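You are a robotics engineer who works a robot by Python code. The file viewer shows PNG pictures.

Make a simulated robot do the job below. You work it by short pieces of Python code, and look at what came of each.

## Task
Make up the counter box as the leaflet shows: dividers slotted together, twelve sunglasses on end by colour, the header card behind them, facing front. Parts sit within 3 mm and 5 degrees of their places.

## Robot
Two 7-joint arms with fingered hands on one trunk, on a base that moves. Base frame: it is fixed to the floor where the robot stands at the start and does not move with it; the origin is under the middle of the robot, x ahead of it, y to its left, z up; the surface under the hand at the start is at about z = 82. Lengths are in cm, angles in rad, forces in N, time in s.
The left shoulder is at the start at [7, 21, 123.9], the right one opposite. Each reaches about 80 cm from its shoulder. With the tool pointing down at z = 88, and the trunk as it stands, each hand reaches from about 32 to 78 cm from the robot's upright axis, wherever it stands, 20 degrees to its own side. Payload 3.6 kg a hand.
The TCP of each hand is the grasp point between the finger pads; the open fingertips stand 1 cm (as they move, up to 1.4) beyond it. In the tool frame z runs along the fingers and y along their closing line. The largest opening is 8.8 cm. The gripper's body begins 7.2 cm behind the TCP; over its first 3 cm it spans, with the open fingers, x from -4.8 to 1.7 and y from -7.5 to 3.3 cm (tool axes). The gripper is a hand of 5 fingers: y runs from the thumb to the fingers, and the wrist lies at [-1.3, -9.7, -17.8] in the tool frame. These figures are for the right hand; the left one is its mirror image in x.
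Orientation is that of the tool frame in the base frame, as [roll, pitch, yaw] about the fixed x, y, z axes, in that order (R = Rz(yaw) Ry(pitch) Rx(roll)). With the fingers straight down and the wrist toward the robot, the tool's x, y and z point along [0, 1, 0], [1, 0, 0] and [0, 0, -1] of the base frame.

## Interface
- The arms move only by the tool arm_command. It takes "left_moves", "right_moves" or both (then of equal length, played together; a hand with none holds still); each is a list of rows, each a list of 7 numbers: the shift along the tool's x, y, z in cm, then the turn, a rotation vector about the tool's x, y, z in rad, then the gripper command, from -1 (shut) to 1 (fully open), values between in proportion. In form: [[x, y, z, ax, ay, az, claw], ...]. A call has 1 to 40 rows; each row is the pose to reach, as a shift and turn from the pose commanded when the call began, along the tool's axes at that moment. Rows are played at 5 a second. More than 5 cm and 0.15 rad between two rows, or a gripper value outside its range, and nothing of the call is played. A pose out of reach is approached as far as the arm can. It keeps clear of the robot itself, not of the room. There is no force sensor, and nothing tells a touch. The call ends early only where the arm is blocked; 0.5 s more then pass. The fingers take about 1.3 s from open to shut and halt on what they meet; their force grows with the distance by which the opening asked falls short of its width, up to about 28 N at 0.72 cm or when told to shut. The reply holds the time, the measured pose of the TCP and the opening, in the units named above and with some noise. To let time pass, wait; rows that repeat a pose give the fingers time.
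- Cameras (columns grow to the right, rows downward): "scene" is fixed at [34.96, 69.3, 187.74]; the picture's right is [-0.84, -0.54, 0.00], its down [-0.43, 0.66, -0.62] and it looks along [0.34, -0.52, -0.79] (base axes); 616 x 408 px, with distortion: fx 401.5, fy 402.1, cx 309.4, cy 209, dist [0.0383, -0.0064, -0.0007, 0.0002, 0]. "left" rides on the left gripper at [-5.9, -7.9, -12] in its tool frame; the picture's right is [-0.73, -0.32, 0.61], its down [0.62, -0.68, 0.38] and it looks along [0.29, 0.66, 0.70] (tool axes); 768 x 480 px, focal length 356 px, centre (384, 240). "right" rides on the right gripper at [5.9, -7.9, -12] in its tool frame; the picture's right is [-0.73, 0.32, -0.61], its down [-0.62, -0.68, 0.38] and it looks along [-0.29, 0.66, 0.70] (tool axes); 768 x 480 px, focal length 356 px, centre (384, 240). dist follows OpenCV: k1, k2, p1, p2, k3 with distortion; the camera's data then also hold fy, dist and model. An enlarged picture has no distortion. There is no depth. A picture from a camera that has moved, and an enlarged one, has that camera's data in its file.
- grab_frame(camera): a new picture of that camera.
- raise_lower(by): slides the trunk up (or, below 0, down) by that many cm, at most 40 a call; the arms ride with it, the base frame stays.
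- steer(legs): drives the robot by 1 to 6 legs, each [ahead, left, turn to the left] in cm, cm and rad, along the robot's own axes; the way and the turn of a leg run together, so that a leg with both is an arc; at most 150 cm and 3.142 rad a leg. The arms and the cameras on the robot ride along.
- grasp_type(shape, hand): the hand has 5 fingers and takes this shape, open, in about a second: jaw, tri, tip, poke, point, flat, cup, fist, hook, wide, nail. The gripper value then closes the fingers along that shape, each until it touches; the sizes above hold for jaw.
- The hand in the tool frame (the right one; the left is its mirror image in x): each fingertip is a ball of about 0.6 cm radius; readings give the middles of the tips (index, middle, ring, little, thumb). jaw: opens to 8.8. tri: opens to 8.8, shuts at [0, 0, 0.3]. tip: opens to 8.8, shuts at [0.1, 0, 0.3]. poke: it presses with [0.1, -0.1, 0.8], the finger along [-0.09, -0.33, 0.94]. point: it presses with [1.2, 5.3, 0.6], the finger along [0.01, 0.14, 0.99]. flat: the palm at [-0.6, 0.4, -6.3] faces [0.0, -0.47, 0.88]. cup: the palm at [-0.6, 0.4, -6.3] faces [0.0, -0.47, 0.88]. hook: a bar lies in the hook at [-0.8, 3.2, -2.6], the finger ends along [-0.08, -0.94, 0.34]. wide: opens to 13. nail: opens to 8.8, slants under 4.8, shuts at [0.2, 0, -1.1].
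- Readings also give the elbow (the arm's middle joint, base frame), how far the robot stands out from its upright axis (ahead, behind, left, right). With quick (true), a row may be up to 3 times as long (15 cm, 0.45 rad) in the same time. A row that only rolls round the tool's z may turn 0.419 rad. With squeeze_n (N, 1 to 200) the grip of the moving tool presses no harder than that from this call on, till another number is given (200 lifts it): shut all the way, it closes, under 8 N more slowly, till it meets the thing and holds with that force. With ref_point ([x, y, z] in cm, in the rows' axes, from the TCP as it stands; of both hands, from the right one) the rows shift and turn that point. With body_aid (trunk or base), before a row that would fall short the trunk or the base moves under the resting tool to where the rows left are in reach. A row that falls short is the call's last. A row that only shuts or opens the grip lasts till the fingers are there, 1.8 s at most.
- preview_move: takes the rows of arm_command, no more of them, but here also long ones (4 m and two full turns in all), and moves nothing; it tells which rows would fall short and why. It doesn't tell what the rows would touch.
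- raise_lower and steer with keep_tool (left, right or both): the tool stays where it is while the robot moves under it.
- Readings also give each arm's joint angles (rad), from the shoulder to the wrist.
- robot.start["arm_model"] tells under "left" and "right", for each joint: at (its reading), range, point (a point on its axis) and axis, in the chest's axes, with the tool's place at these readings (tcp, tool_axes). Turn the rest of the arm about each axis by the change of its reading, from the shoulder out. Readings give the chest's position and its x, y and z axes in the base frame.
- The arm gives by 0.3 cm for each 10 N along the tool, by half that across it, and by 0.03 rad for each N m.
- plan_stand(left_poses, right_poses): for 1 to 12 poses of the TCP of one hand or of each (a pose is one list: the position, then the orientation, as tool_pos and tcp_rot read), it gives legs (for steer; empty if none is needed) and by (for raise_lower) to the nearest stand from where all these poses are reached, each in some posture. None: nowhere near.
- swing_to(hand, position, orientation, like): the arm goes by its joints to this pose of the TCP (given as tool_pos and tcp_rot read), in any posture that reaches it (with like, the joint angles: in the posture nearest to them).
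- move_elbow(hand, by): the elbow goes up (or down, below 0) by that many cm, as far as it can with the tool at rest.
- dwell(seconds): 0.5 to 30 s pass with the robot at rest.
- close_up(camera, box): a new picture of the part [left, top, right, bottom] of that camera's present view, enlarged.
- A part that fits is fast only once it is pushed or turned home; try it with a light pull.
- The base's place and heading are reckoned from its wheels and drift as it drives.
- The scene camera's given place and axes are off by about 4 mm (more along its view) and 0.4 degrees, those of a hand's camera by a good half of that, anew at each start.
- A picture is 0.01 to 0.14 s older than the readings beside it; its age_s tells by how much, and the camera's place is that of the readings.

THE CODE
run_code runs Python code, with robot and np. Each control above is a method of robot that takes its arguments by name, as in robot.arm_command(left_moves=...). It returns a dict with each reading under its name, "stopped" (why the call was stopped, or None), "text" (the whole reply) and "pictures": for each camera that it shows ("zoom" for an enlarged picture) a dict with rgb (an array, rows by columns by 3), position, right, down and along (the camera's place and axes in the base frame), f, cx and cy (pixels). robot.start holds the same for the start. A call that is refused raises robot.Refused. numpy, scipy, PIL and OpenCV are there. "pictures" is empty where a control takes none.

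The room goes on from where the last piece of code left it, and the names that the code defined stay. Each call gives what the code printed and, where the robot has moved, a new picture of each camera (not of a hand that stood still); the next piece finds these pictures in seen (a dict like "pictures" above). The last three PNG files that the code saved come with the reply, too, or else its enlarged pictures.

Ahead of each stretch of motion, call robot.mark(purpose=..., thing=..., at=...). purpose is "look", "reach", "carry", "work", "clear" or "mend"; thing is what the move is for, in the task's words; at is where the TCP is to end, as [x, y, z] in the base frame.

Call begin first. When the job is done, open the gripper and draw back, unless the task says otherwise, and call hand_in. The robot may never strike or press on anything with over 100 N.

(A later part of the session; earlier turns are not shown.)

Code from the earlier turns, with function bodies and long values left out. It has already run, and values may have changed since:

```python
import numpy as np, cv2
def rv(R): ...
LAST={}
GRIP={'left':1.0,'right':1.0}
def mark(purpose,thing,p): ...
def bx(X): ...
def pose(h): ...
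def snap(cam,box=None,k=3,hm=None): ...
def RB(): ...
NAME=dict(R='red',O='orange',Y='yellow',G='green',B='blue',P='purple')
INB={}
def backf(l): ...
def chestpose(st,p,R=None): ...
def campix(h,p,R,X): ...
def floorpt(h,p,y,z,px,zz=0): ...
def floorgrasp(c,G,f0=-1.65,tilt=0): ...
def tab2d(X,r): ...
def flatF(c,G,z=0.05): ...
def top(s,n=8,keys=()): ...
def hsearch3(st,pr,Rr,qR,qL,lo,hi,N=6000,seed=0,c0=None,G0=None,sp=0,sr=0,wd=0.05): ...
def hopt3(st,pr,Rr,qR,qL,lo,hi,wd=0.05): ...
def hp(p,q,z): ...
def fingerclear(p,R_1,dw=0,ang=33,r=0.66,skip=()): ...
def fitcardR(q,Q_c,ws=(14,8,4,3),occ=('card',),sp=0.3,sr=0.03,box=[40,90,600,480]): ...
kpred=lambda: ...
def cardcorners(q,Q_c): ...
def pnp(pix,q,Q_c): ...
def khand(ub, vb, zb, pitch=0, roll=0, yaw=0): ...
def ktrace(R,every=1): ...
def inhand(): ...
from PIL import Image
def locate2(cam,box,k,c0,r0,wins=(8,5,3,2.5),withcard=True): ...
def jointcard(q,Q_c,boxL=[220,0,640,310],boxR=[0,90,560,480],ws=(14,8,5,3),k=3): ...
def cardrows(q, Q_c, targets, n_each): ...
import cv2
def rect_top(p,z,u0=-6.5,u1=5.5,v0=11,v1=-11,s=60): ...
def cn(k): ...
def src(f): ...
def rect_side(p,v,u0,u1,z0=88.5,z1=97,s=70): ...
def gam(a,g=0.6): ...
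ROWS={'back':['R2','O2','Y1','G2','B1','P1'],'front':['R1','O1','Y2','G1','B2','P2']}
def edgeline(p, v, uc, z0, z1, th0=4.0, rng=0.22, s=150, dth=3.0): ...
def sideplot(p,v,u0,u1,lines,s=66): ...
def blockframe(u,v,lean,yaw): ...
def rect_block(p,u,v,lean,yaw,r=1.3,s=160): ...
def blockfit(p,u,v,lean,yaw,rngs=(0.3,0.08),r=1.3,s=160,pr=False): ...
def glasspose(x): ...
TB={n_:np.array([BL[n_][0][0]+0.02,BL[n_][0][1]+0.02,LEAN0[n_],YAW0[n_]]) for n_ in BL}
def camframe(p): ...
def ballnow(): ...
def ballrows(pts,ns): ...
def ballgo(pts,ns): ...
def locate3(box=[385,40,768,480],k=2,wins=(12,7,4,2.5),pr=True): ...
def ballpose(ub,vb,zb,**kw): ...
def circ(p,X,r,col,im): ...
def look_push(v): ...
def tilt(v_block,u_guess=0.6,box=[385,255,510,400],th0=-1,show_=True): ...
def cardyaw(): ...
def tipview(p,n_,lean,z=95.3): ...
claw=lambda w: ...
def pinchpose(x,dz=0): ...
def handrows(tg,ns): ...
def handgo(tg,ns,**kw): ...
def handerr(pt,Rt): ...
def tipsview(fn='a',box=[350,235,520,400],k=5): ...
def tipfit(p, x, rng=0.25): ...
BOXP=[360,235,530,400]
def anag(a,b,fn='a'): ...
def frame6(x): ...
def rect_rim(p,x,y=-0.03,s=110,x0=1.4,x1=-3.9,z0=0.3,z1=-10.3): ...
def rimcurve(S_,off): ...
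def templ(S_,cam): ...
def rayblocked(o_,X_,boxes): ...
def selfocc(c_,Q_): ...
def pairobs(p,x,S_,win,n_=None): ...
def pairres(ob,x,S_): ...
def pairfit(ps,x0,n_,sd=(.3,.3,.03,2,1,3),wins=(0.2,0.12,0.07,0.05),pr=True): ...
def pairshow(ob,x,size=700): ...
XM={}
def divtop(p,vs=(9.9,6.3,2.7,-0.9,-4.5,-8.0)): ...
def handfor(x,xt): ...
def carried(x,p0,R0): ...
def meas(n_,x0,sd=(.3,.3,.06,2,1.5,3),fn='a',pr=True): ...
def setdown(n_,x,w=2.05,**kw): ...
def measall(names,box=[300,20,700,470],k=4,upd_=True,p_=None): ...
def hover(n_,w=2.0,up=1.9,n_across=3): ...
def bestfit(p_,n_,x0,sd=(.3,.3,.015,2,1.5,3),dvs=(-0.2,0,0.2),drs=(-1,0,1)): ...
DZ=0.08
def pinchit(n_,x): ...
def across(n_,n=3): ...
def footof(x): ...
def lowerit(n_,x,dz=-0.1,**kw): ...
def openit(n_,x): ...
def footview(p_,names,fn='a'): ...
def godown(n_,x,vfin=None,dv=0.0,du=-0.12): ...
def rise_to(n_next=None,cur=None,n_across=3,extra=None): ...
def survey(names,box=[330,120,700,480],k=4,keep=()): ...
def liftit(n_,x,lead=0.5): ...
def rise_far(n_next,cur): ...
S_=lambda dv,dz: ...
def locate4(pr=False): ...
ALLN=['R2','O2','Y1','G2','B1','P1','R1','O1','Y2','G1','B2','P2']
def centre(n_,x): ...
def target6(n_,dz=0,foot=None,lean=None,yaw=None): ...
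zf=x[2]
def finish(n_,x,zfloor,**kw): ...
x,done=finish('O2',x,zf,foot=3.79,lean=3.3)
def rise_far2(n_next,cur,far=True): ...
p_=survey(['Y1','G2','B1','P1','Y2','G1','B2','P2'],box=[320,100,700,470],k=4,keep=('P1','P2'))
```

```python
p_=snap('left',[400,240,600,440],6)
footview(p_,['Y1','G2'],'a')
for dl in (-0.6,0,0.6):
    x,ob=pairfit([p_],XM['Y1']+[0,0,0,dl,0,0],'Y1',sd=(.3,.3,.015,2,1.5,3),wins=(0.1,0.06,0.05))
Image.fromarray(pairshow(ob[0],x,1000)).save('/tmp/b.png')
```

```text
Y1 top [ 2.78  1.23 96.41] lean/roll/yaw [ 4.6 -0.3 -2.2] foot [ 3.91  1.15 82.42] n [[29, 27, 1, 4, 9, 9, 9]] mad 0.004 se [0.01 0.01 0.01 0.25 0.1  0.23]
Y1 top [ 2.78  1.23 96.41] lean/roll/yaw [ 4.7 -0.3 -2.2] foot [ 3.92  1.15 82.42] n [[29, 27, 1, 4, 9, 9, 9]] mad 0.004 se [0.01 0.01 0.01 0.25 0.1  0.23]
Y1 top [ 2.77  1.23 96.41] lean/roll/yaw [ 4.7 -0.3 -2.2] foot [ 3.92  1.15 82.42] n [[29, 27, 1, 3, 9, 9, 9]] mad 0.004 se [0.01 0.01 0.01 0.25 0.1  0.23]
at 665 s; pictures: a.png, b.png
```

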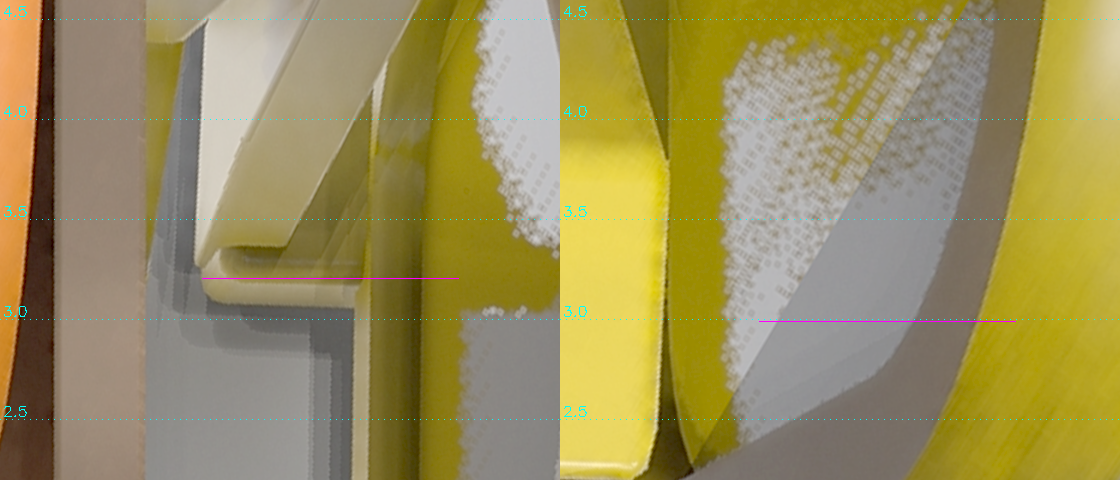

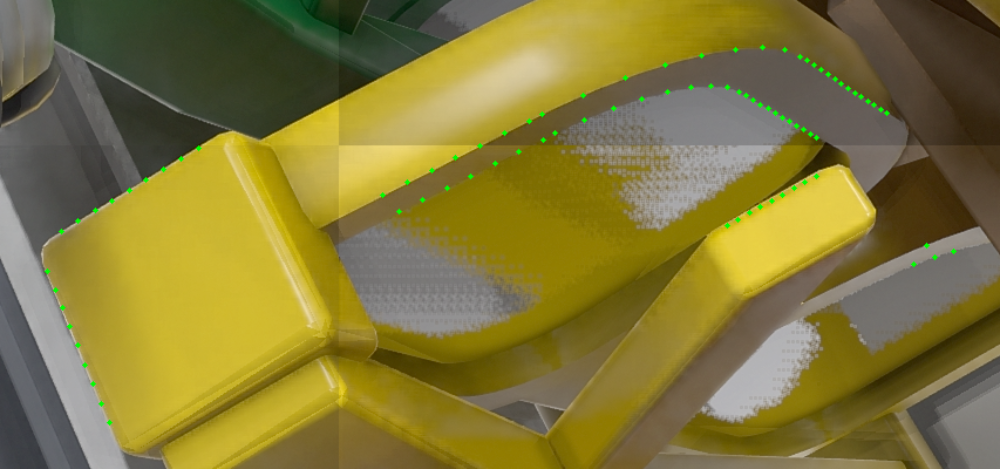

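```python
XM['Y1']=np.array([2.79,1.24,96.42,4.15,-0.3,-2.15]);TB['Y1']=np.array([2.77,1.22,4.15,-2.15])
across('Y1')
p_=survey(['O2','Y1','R2'],box=[380,200,700,480],k=4,keep=('O2','R2'))
```

```text
t 666.3 stopped None w 1.78 yaw 11
hand - aim: d [-0.16 -0.11  0.04] rot [-0.02  0.37  0.19] tips [[-0.84, 1.48, 0.35], [0.7, 1.66, 0.28], [-0.03, -1.59, 0.25]]
O2 top [ 2.97  4.92 96.42] lean/roll/yaw [ 2.4 -0.8  0. ] foot [ 3.55  4.73 82.4 ] n [[30, 27, 0, 4, 9, 9, 9]] mad 0.007 se [0.01 0.01 0.01 0.31 0.08 0.28]
Y1 top [ 2.8   1.24 96.42] lean/roll/yaw [ 4.3 -0.3 -2.1] foot [ 3.84  1.17 82.42] n [[37, 26, 11, 12, 9, 9, 9]] mad 0.003 se [0.01 0.01 0.01 0.23 0.06 0.2 ]
R2 top [ 2.81  8.77 96.42] lean/roll/yaw [ 3.9 -3.1 -1.2] foot [ 3.76  8.01 82.43] n [[40, 45, 11, 12, 0, 0, 0]] mad 0.005 se [0.29 0.01 0.01 1.98 0.06 0.15]
at 666 s; pictures: scene, left, 3125_zoom.png, 3126_zoom.png, 3127_zoom.png
```

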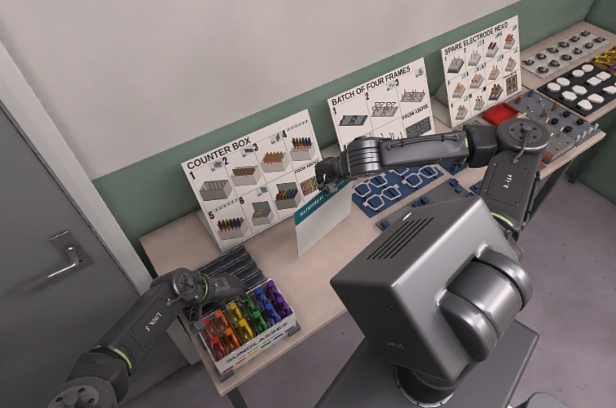

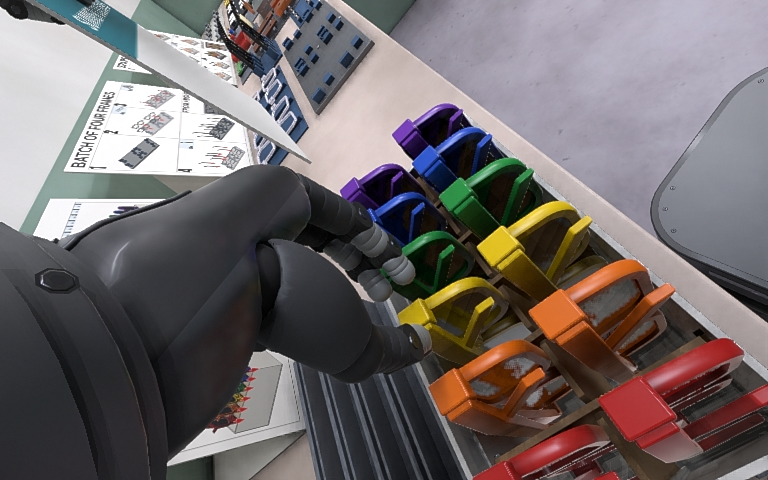

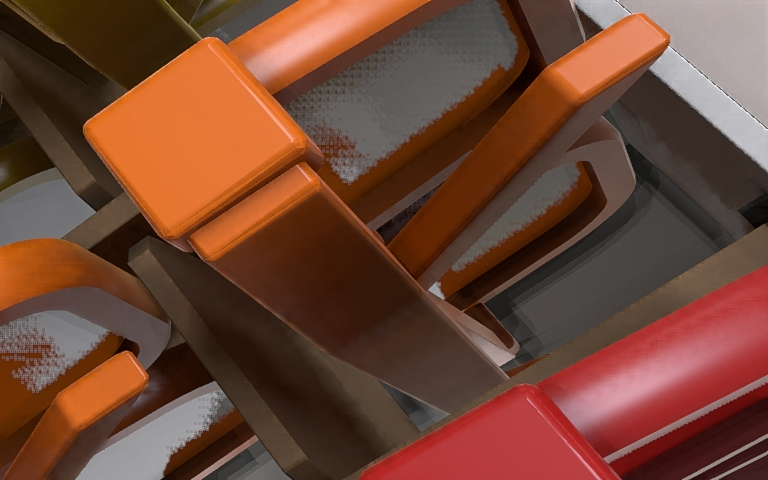

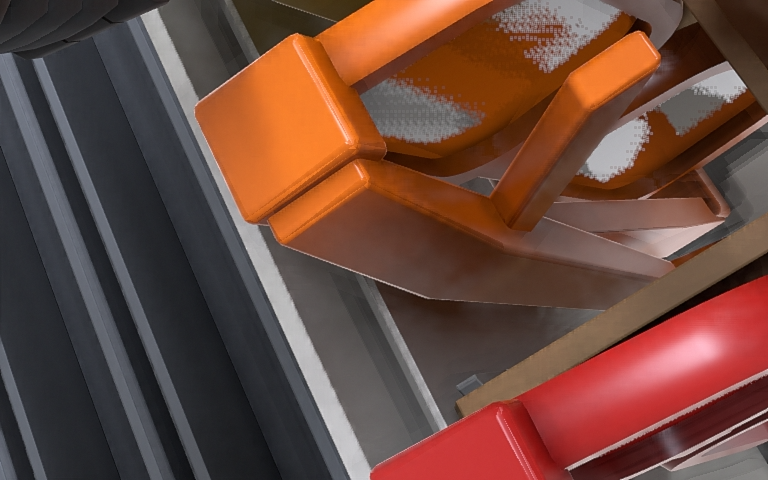

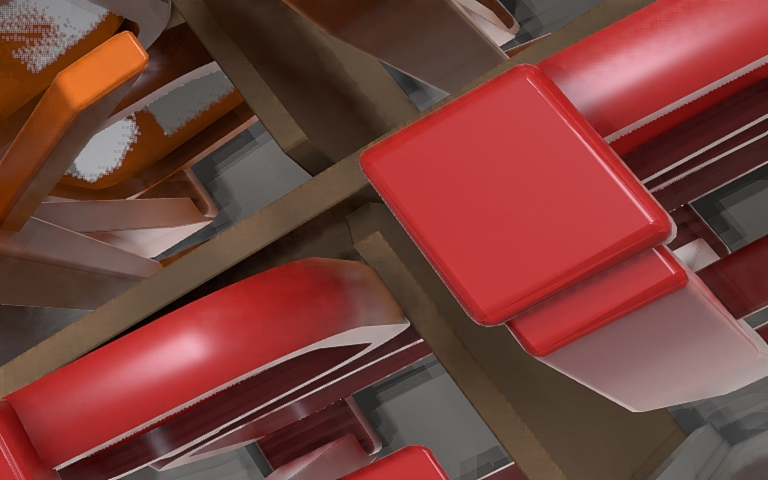

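```python
p_=snap('left',[400,280,600,480],6)
footview(p_,['O2'],'a')
for dl in (-1.2,-0.6,0):
    x,ob=pairfit([p_],XM['O2']+[0.05,0,0,dl,0,0],'O2',sd=(.3,.3,.015,2,1.5,3),wins=(0.15,0.1,0.06,0.05))
Image.fromarray(pairshow(ob[0],x,1000)).save('/tmp/b.png')
ps=snap('scene',[185,262,308,385],6);ims=[]
for n_ in ALLN:
    t,a0,res=blockfit(ps,*TB[n_],rngs=(0.2,0.12,0.06));print(n_,t.round(2),TB[n_].round(2));ims.append(cv2.resize(a0,(300,300)))
Image.fromarray(np.vstack([np.hstack(ims[:6]),np.hstack(ims[6:])])).save('/tmp/c.png')
```

```text
O2 top [ 2.98  4.92 96.42] lean/roll/yaw [ 2.3 -0.8 -0.1] foot [ 3.54  4.73 82.39] n [[30, 27, 0, 5, 9, 9, 9]] mad 0.007 se [0.01 0.01 0.01 0.31 0.08 0.27]
O2 top [ 2.98  4.92 96.42] lean/roll/yaw [ 2.3 -0.8 -0.1] foot [ 3.54  4.73 82.39] n [[30, 27, 0, 5, 9, 9, 9]] mad 0.007 se [0.01 0.01 0.01 0.31 0.08 0.27]
O2 top [ 2.97  4.92 96.42] lean/roll/yaw [ 2.3 -0.8 -0. ] foot [ 3.55  4.73 82.39] n [[30, 27, 0, 5, 9, 9, 9]] mad 0.007 se [0.01 0.01 0.01 0.31 0.08 0.27]
R2 [ 2.86  8.41  4.01 -0.37] [ 2.81  8.41  4.01 -2.22]
O2 [2.88 4.86 3.84 1.43] [2.84 4.9  3.84 0.28]
Y1 [ 2.75  1.18  4.26 -2.05] [ 2.78  1.22  4.26 -2.1 ]
G2 [ 3.02 -2.25  3.3   0.85] [ 2.88 -2.24  3.3  -0.2 ]
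B1 [ 2.9  -6.05  3.7  -0.91] [ 2.83 -5.97  3.7  -0.91]
P1 [ 2.73 -9.5   4.1  -1.56] [ 2.78 -9.54  4.1  -2.06]
R1 [-2.4   8.35  2.29 -1.  ] [-2.34  8.37  2.29 -2.1 ]
O1 [-2.4   4.89  2.22 -0.78] [-2.33  4.93  2.22 -1.18]
Y2 [-2.37  1.24  2.11  0.19] [-2.3   1.26  2.11 -0.26]
G1 [-2.37 -2.57  2.01 -1.98] [-2.33 -2.51  2.01 -1.98]
B2 [-2.31 -5.99  1.94 -0.19] [-2.28 -5.92  1.94  0.46]
P2 [-2.4  -9.33  3.03 -1.76] [-2.42 -9.31  3.03 -1.81]
at 666 s; pictures: a.png, b.png, c.png
```

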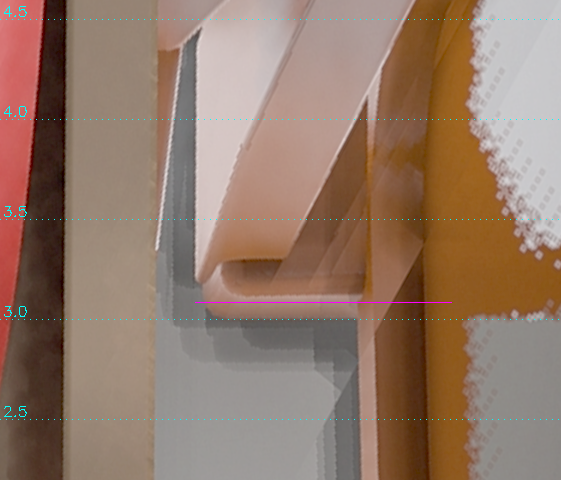

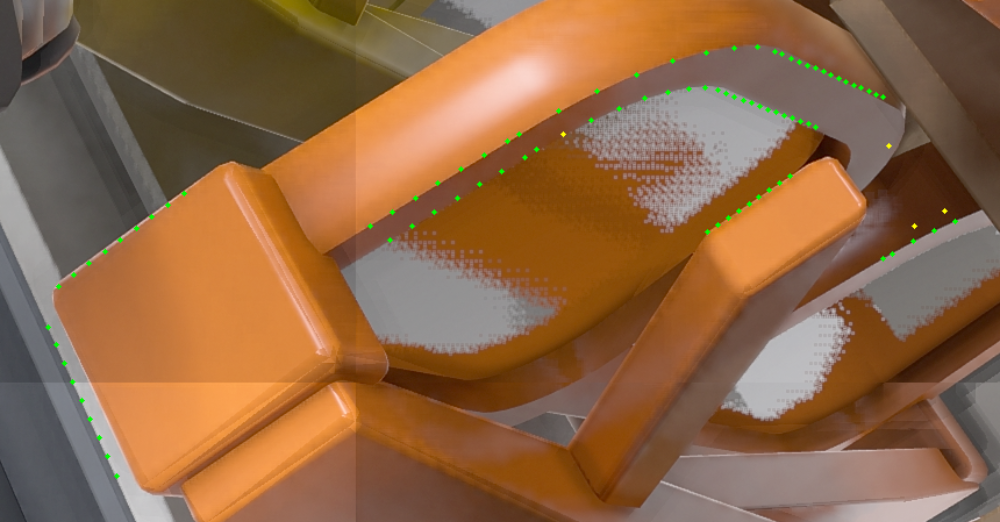

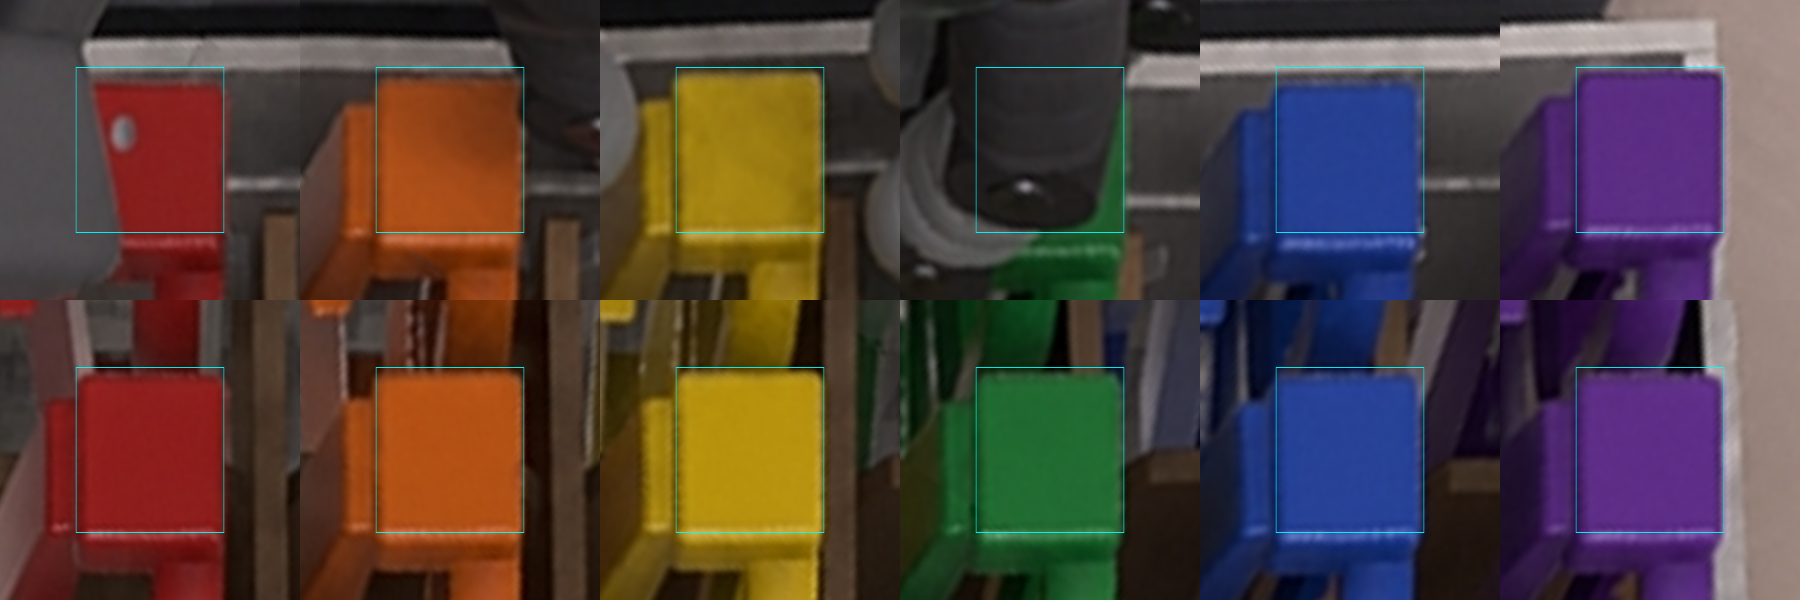

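```python
TB['O2']=np.array([2.85,4.89,3.55,0.3]);XM['O2']=np.array([2.86,4.91,96.42,3.55,-0.1,0.3])
godown('Y1',XM['Y1'],vfin=1.26)
p_=snap('left',BOXP,5)
x,ob=bestfit(p_,'Y1',XM['Y1']);Image.fromarray(pairshow(ob[0],x,800)).save('/tmp/a.png')
```

```text
t 667.7 stopped None w 1.78 yaw 11
hand - aim: d [0.09 0.06 0.13] rot [-0.16  0.08 -0.39] tips [[-0.84, 1.48, 0.35], [0.7, 1.66, 0.28], [-0.03, -1.59, 0.25]]
Y1 top [ 2.76  1.25 96.41] lean/roll/yaw [ 4.5 -0.3 -2. ] foot [ 3.85  1.19 82.41] n [[39, 31, 2, 3, 9, 9, 9]] mad 0.003 se [0.01 0.01 0.01 0.19 0.08 0.24]
at 668 s; pictures: scene, left, a.png
```

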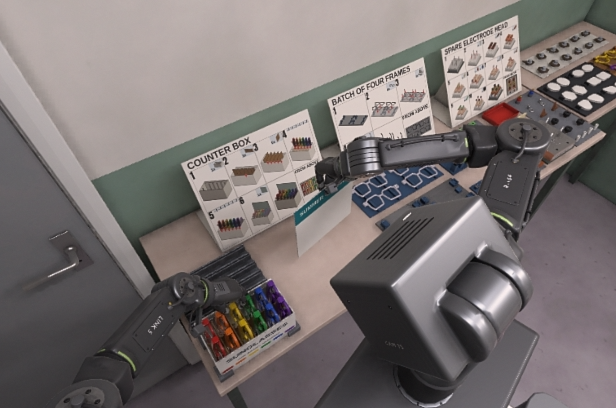

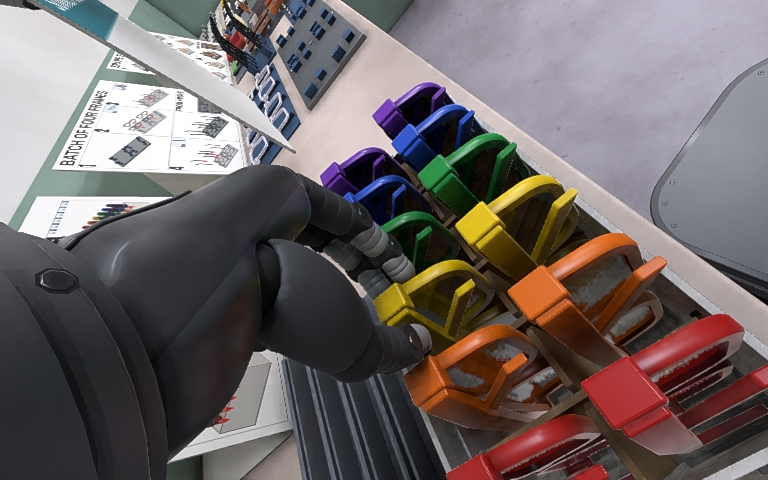

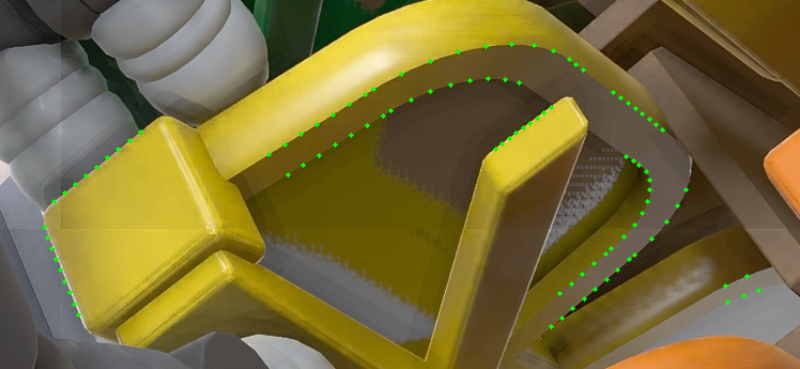

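```python
x=pinchit('Y1',x);zf=x[2];print('zf',zf)
x=liftit('Y1',x,lead=0.1)
```

```text
w 0.78 tips [[-0.66, 1.14, 0.42], [0.68, 1.06, 0.38], [0.06, -1.31, 0.3]]
Y1 top [ 2.82  1.39 96.36] lean/roll/yaw [ 5.2 -0.2 -3.9] foot [ 4.09  1.35 82.38] n [[41, 30, 1, 2, 8, 9, 9]] mad 0.002 se [0.02 0.03 0.03 0.22 0.1  0.24]
zf 96.36474639326481
t 670.6 stopped None w 0.98 yaw 7
aim [ 2.94  1.28 96.56  3.4   0.    0.3 ]
Y1 top [ 2.96  1.38 96.5 ] lean/roll/yaw [ 3.4 -0.5 -0.9] foot [ 3.8   1.26 82.49] n [[44, 31, 6, 4, 9, 9, 9]] mad 0.002 se [0.02 0.02 0.03 0.22 0.08 0.22]
at 671 s; pictures: scene, left, b.png, a.png
```

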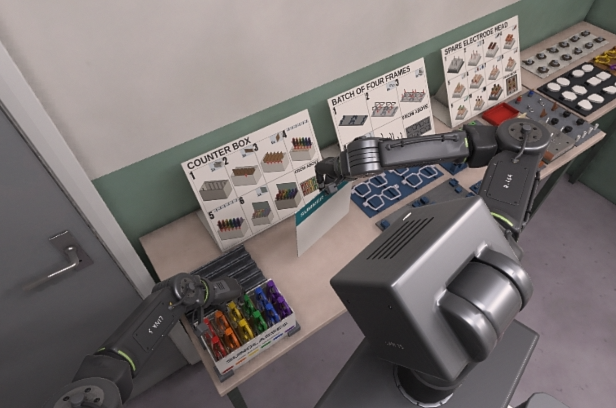

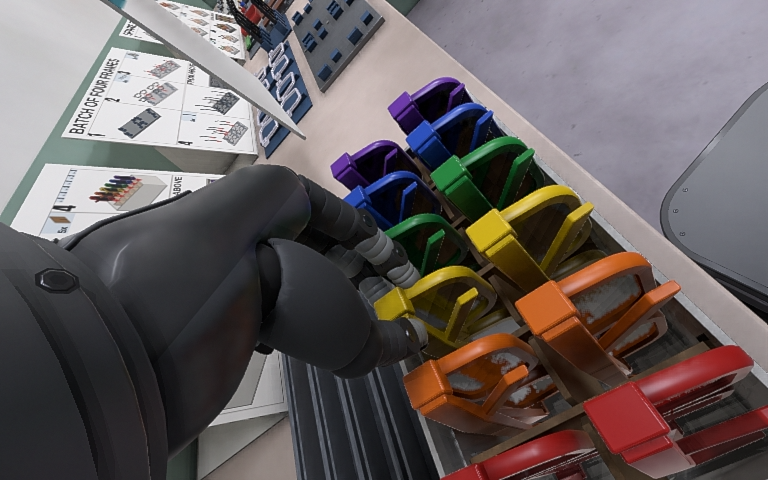

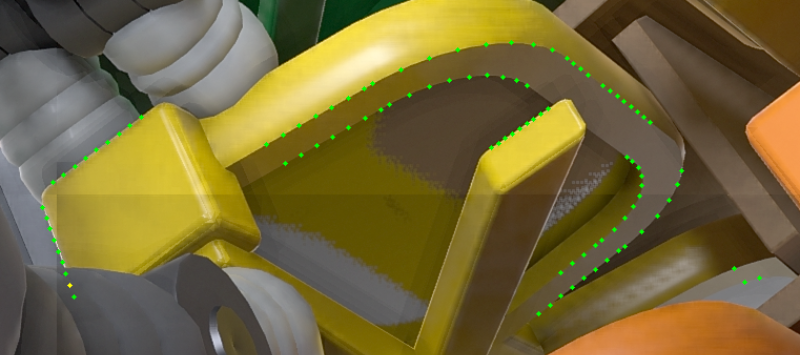

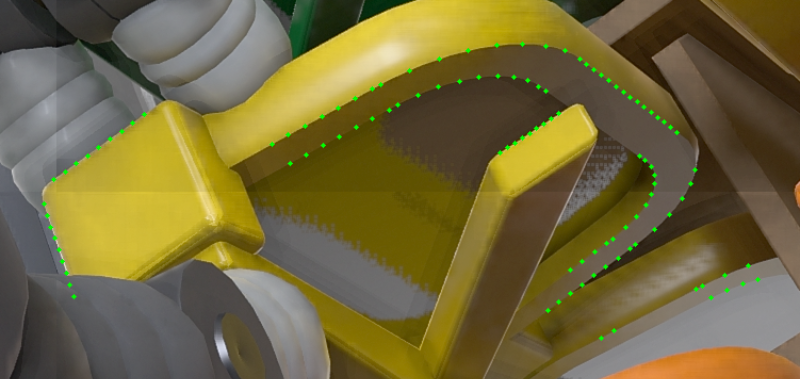

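```python
x,done=finish('Y1',x,zf,foot=3.81,lean=3.4,yaw=0.4);print(done,centre('Y1',x))
```

```text
t 671.6 stopped None w 0.98 yaw 7
carried z 96.34; set down: Y1 top [ 2.89  1.25 96.37] lean/roll/yaw [3.6 0.3 0.3] foot [ 3.78  1.33 82.36] n [[42, 31, 10, 11, 9, 9, 9]] mad 0.001 se [0.02 0.02 0.03 0.23 0.08 0.21]
foot error [-0.03  0.05]
t 671.8 stopped None w 0.99 yaw 7
let go  : Y1 top [ 2.77  1.25 96.41] lean/roll/yaw [ 4.4  0.3 -2. ] foot [ 3.85  1.33 82.42] n [[41, 29, 10, 9, 9, 9, 9]] mad 0.002 se [0.01 0.01 0.01 0.21 0.06 0.2 ]
total 4.9 deg w 1.86 yaw 9
True [-0.23  0.08]
at 674 s; pictures: scene, left, a.png
```

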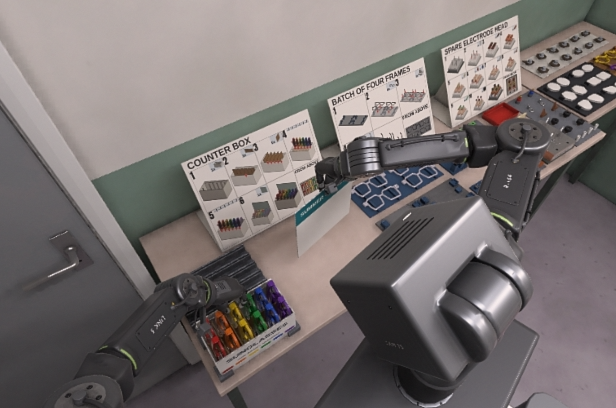

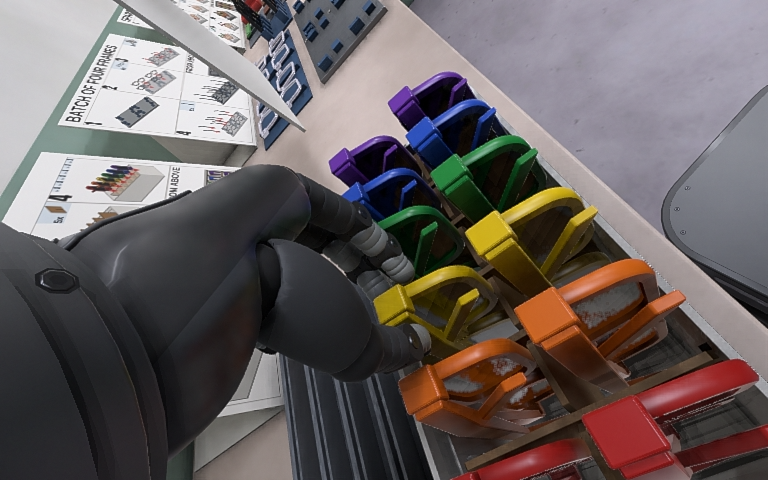

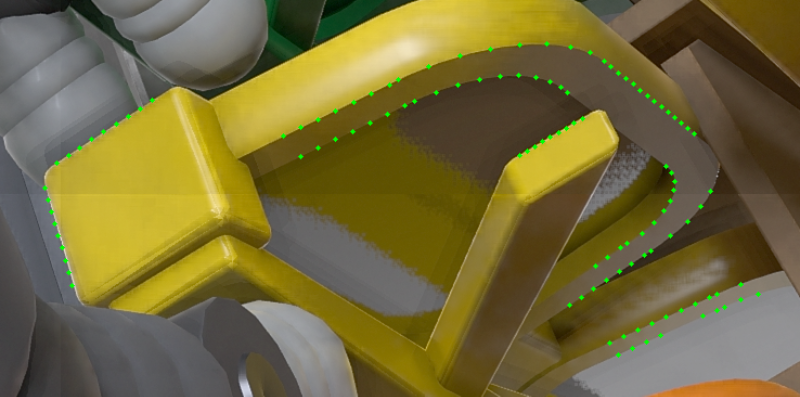

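```python
p,R=pose('left');print(bx(p).round(2),np.degrees(rv(RB().T@R@pinchpose(np.array([2.8,1.25,0,0]))[1].T@RB())).round(2))
pt,Rt=pinchpose(TB['Y1'],DZ-0.04);print('nominal',bx(pt).round(2))
for t in np.array(LAST['left_fingertips'])[[0,1,2,4]]: print(t,bx(p+R@t).round(2))
p_=snap('left',[330,220,530,400],6);Image.fromarray(gam(p_['rgb'],.7)).save('/tmp/a.png')
ps=snap('scene',[190,275,270,345],6);Image.fromarray(cv2.resize(gam(ps['rgb'],.7),None,fx=2,fy=2,interpolation=cv2.INTER_CUBIC)).save('/tmp/b.png')
```

```text
[ 2.76  1.28 95.85] [ 0.66 -2.62  3.1 ]
nominal [ 2.63  1.42 95.94]
[-0.8   1.5   0.26] [ 2.05 -0.26 95.54]
[0.78 1.56 0.29] [ 3.64 -0.24 95.58]
[ 2.06 -0.71 -4.87] [  4.55   2.03 100.82]
[-0.02 -1.68  0.24] [ 2.66  2.96 95.63]
at 674 s; pictures: a.png, b.png
```

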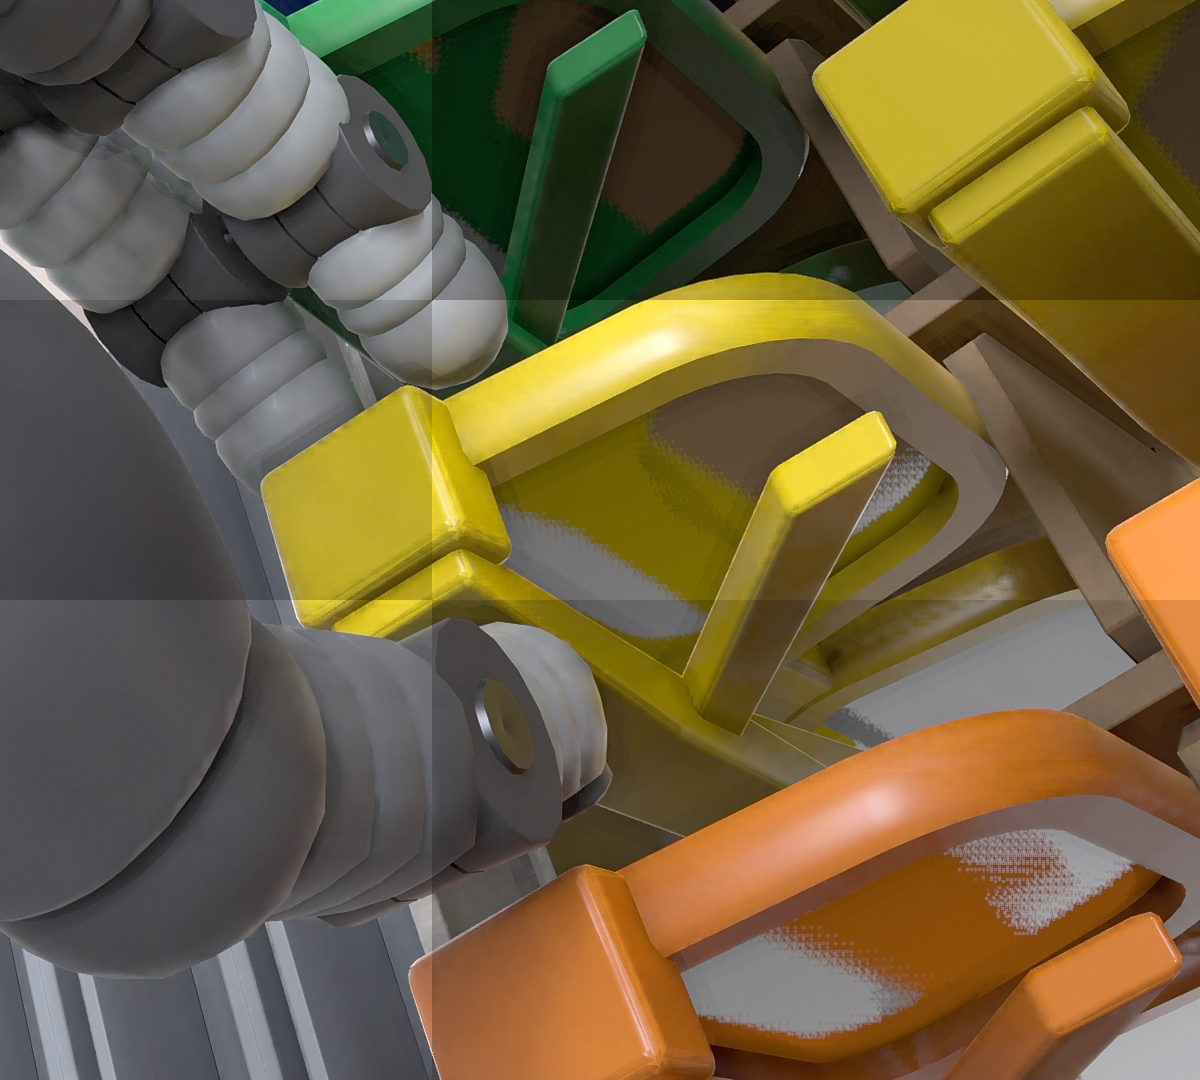

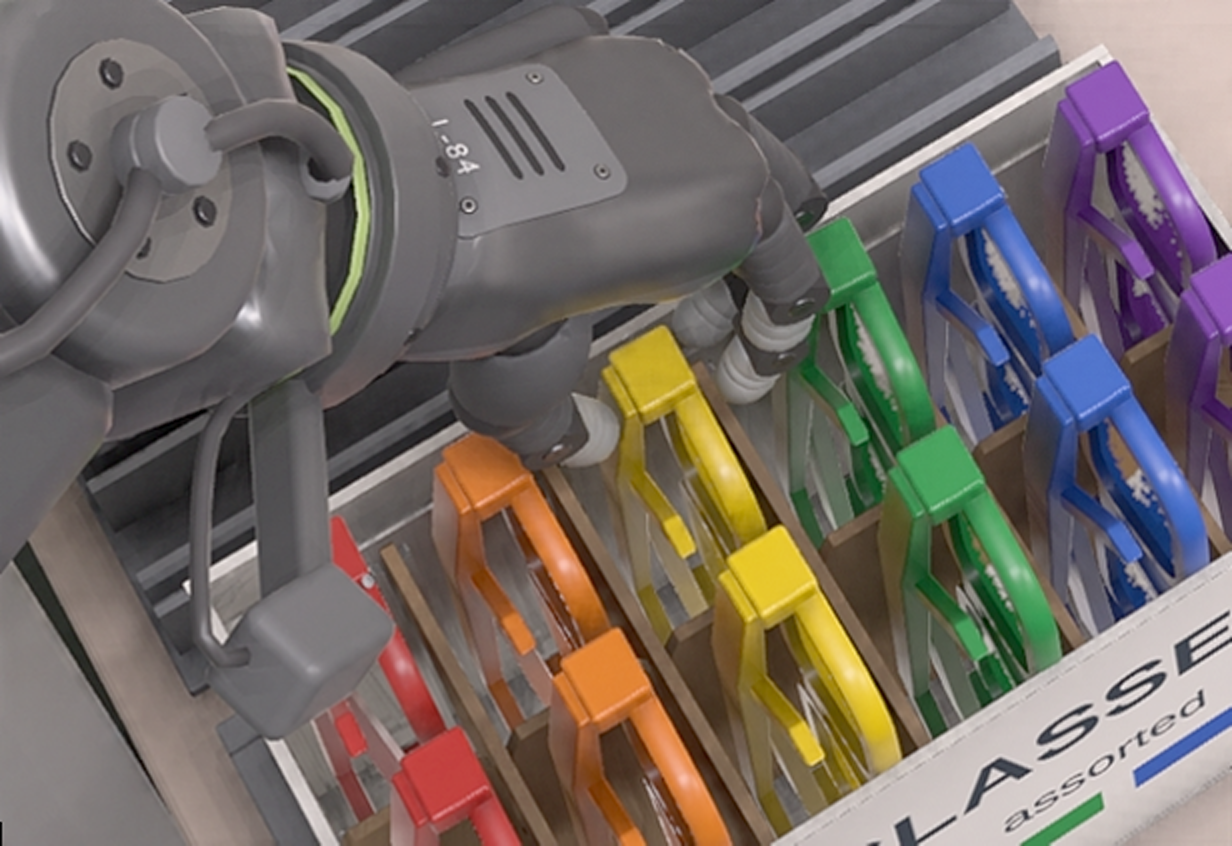

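```python
x=XM['Y1'].copy()
mark('mend','back yellow sunglasses (turned back on release)',pinchpose(TB['Y1'])[0])
pt,Rt=pinchpose(np.array([x[0]-0.14,1.28,4.0,-0.8]),DZ-0.12)
handgo([(pt,Rt,GRIP['left'])],[[0.35,0.75,1.0]]);locate4();handerr(pt,Rt)
p_=snap('left',BOXP,5)
x,ob=bestfit(p_,'Y1',XM['Y1']);Image.fromarray(pairshow(ob[0],x,800)).save('/tmp/a.png')
p,R=pose('left');print(bx(p).round(2))
```

```text
t 674.6 stopped None w 1.88 yaw 9
hand - aim: d [-0.01  0.02 -0.03] rot [-0.11 -0.18  0.2 ] tips [[-0.8, 1.5, 0.26], [0.78, 1.56, 0.29], [-0.02, -1.68, 0.24]]
Y1 top [ 2.8   1.37 96.41] lean/roll/yaw [ 4.2 -0.2 -1.1] foot [ 3.84  1.31 82.41] n [[42, 32, 3, 4, 9, 9, 9]] mad 0.002 se [0.01 0.01 0.01 0.2  0.07 0.24]
[ 2.49  1.48 95.83]
at 675 s; pictures: scene, left, a.png
```

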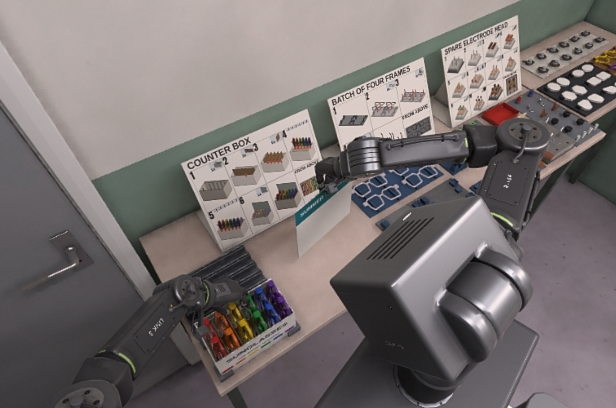

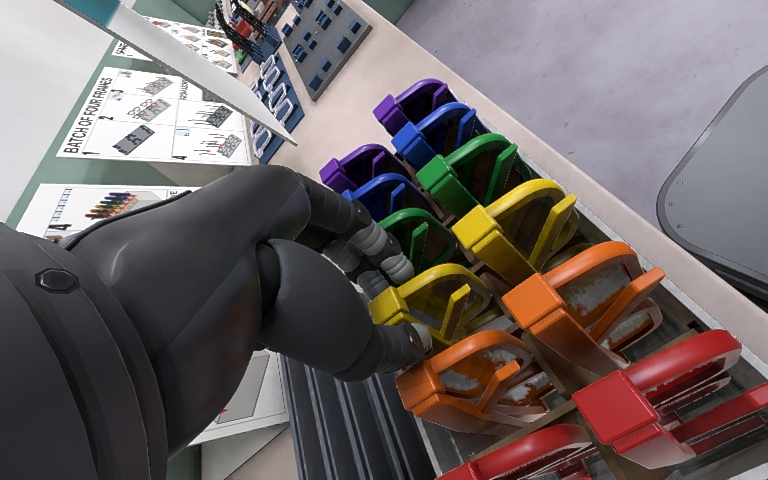

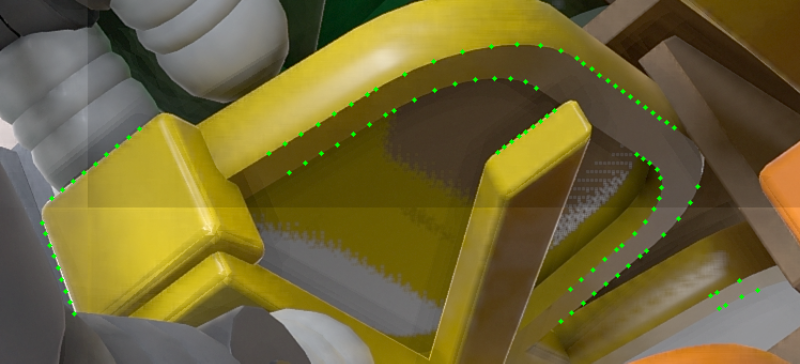

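```python
XM['Y1']=x.copy();TB['Y1']=np.array([x[0]-.02,x[1]-.02,x[3],x[5]]);INB['Y1']=glasspose(TB['Y1']);print(centre('Y1',x))
rise_far2('G2','Y1',far=False)
p_=survey(['Y1','G2','B1'],box=[340,160,620,450],k=5,keep=('Y1',))
for n_ in ['G2','B1']:
    e=centre(n_,XM[n_]);print(n_,e.round(2),'%.2f'%np.linalg.norm(e),'angle %.1f'%np.linalg.norm(XM[n_][3:]))
footview(p_,['Y1'],'a')
```

```text
[-0.23  0.11]
shift 0.09
t 677.4 stopped None w 1.89 yaw 9
edges ['boxF1', 'boxF1', 'boxB1', 'boxB1', 'boxR0', 'boxI1', 'boxI1', 'c11', 'c21', 'c31', 'c31', 'c41', 'c41', 'c51', 'c51'] rms 0.70 d [-0.02 -0.06  0.02] [-0.08 -0.13 -0.16] ball [ 2.47 -1.88 97.71]
hand - aim: d [ 0.02 -0.01  0.05] rot [-0.16 -0.15 -0.35] tips [[-0.8, 1.5, 0.26], [0.78, 1.56, 0.29], [-0.02, -1.68, 0.24]]
Y1 top [ 2.8   1.34 96.42] lean/roll/yaw [ 4.2  0.6 -1. ] foot [ 3.83  1.49 82.42] n [[29, 26, 2, 2, 9, 9, 9]] mad 0.006 se [0.01 0.01 0.01 0.26 0.14 0.24]
G2 top [ 2.84 -2.26 96.41] lean/roll/yaw [ 3.7 -0.3 -1.9] foot [ 3.74 -2.33 82.4 ] n [[37, 26, 11, 12, 7, 9, 9]] mad 0.003 se [0.01 0.01 0.01 0.24 0.06 0.25]
B1 top [ 2.84 -5.96 96.42] lean/roll/yaw [ 3.9 -0.2 -1.3] foot [ 3.78 -6.01 82.41] n [[25, 25, 0, 0, 5, 3, 9]] mad 0.004 se [0.02 0.02 0.01 0.32 0.22 0.47]
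G2 [-0.25  0.1 ] 0.27 angle 4.1
B1 [-0.24 -0.01] 0.24 angle 4.1
at 677 s; pictures: scene, left, a.png
```

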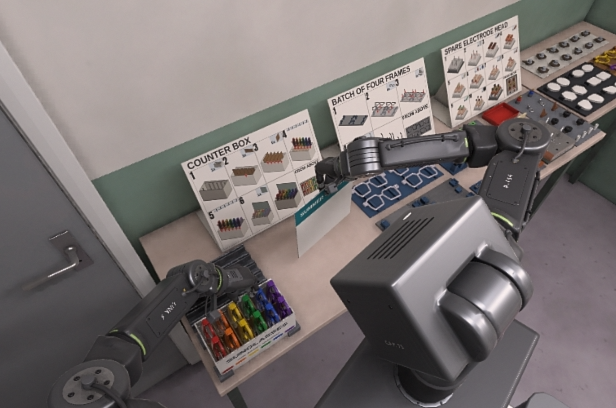

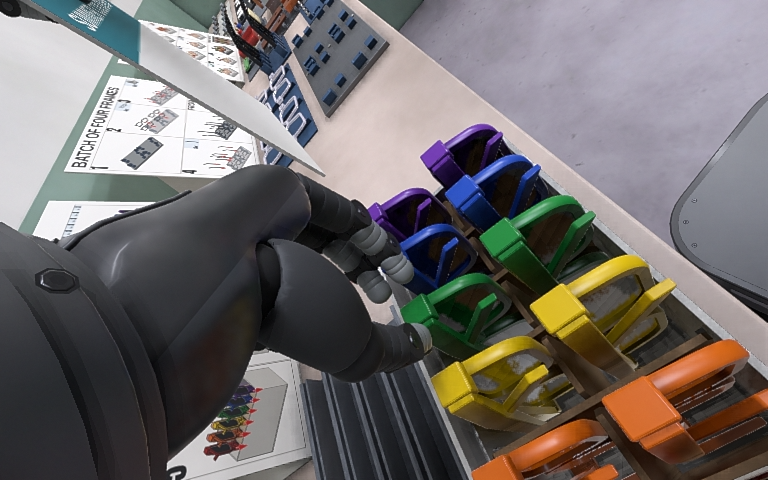

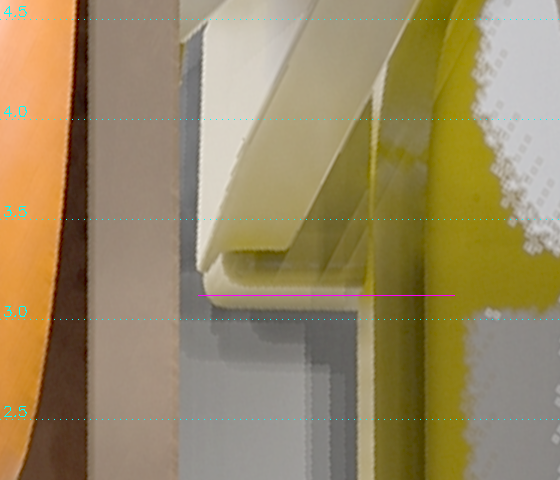

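```python
godown('G2',XM['G2'],vfin=-2.31,du=-0.16)
p_=snap('left',BOXP,5)
x,ob=bestfit(p_,'G2',XM['G2']);Image.fromarray(pairshow(ob[0],x,800)).save('/tmp/a.png')
p,R=pose('left');print(bx(p).round(2),(bx(p)-x[:3]).round(2))
```

```text
t 679.0 stopped None w 1.89 yaw 9
hand - aim: d [-0.04  0.   -0.01] rot [-0.2   0.32  0.18] tips [[-0.8, 1.5, 0.26], [0.78, 1.56, 0.29], [-0.02, -1.68, 0.24]]
G2 top [ 2.82 -2.26 96.41] lean/roll/yaw [ 3.8 -0.3 -1.9] foot [ 3.75 -2.32 82.4 ] n [[41, 32, 1, 2, 9, 9, 9]] mad 0.003 se [0.02 0.01 0.01 0.24 0.08 0.26]
[ 2.52 -2.12 95.94] [-0.3   0.13 -0.47]
at 679 s; pictures: scene, left, a.png
```

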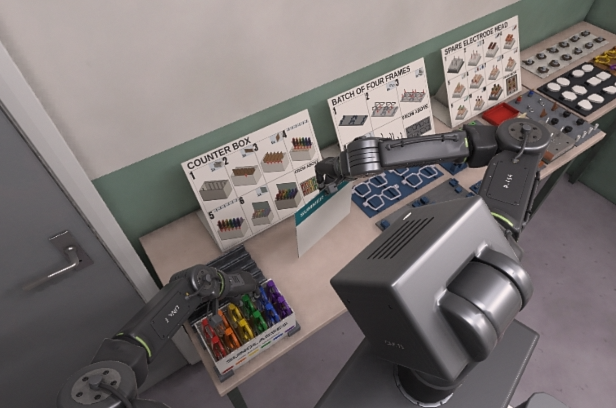

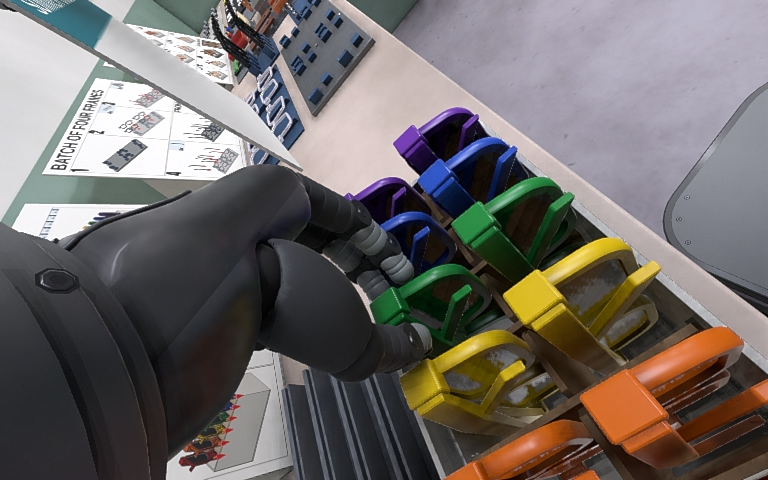

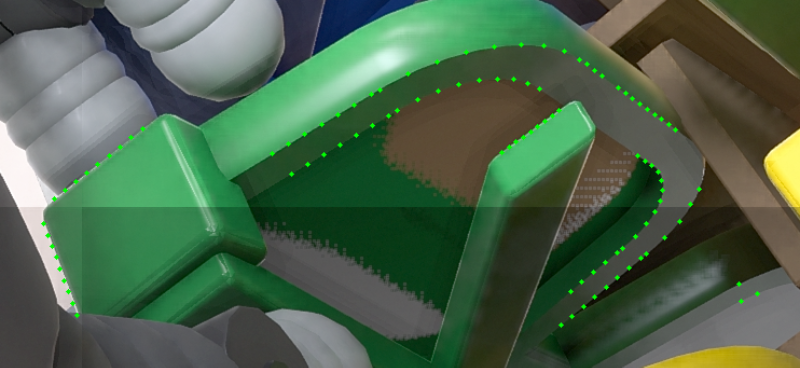

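```python
x=pinchit('G2',x);zf=x[2];print('zf',zf)
x=liftit('G2',x,lead=0.2)
```

```text
w 1.25 tips [[-0.71, 1.35, 0.3], [0.67, 1.23, 0.31], [-0.03, -1.18, 0.41]]
G2 top [ 2.87 -2.3  96.42] lean/roll/yaw [ 3.8 -0.3  0.4] foot [ 3.8  -2.38 82.41] n [[39, 31, 2, 3, 9, 9, 9]] mad 0.003 se [0.02 0.03 0.04 0.24 0.1  0.28]
zf 96.41663797913245
t 681.4 stopped None w 1.25 yaw 9
aim [ 2.94 -2.32 96.62  3.3   0.    0.3 ]
G2 top [ 2.93 -2.3  96.64] lean/roll/yaw [ 2.8 -0.2  0.5] foot [ 3.62 -2.34 82.62] n [[42, 31, 11, 3, 9, 9, 9]] mad 0.003 se [0.02 0.03 0.04 0.23 0.1  0.27]
at 681 s; pictures: scene, left, b.png, a.png
```

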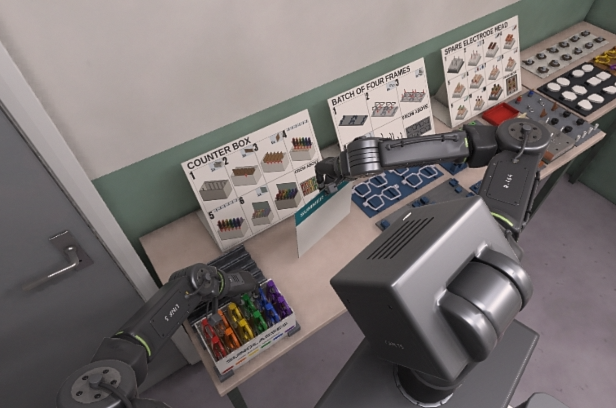

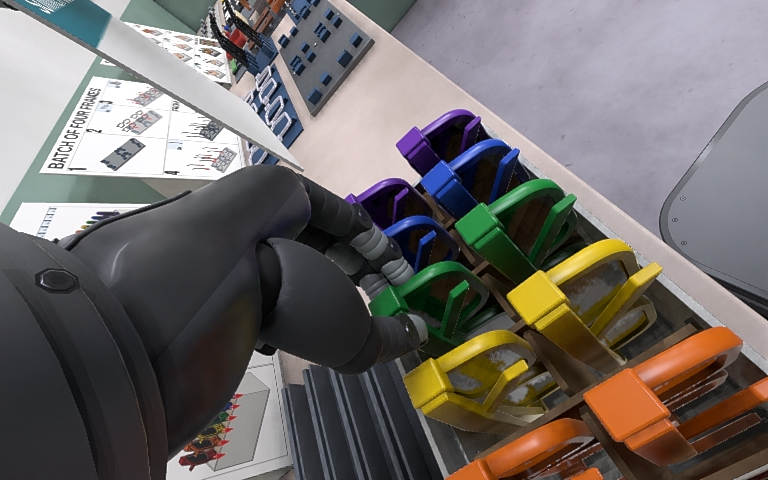

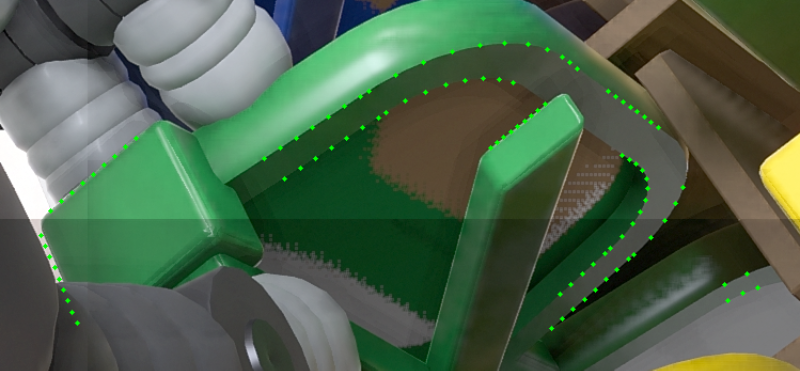

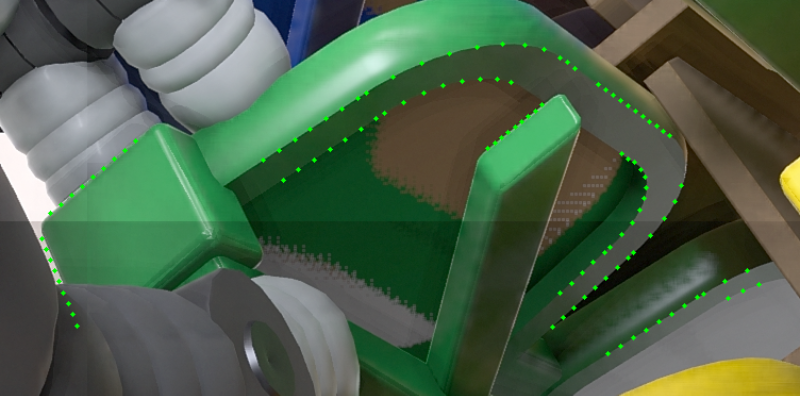

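```python
x,done=finish('G2',x,zf,foot=3.82,lean=3.4,yaw=0.3);print(done,centre('G2',x))
```

```text
t 682.5 stopped None w 1.25 yaw 9
carried z 96.37; set down: G2 top [ 3.04 -2.35 96.37] lean/roll/yaw [2.9 0.1 0.4] foot [ 3.74 -2.32 82.35] n [[41, 31, 7, 2, 9, 9, 9]] mad 0.002 se [0.02 0.03 0.04 0.23 0.1  0.26]
foot error [-0.08  0.  ]
let go  : G2 top [ 2.86 -2.27 96.41] lean/roll/yaw [ 3.9 -0.1  0.5] foot [ 3.81 -2.29 82.4 ] n [[38, 29, 2, 2, 9, 9, 9]] mad 0.005 se [0.02 0.02 0.01 0.24 0.08 0.31]
total 3.9 deg w 1.89 yaw 9
True [-0.23  0.05]
at 684 s; pictures: scene, left, a.png
```

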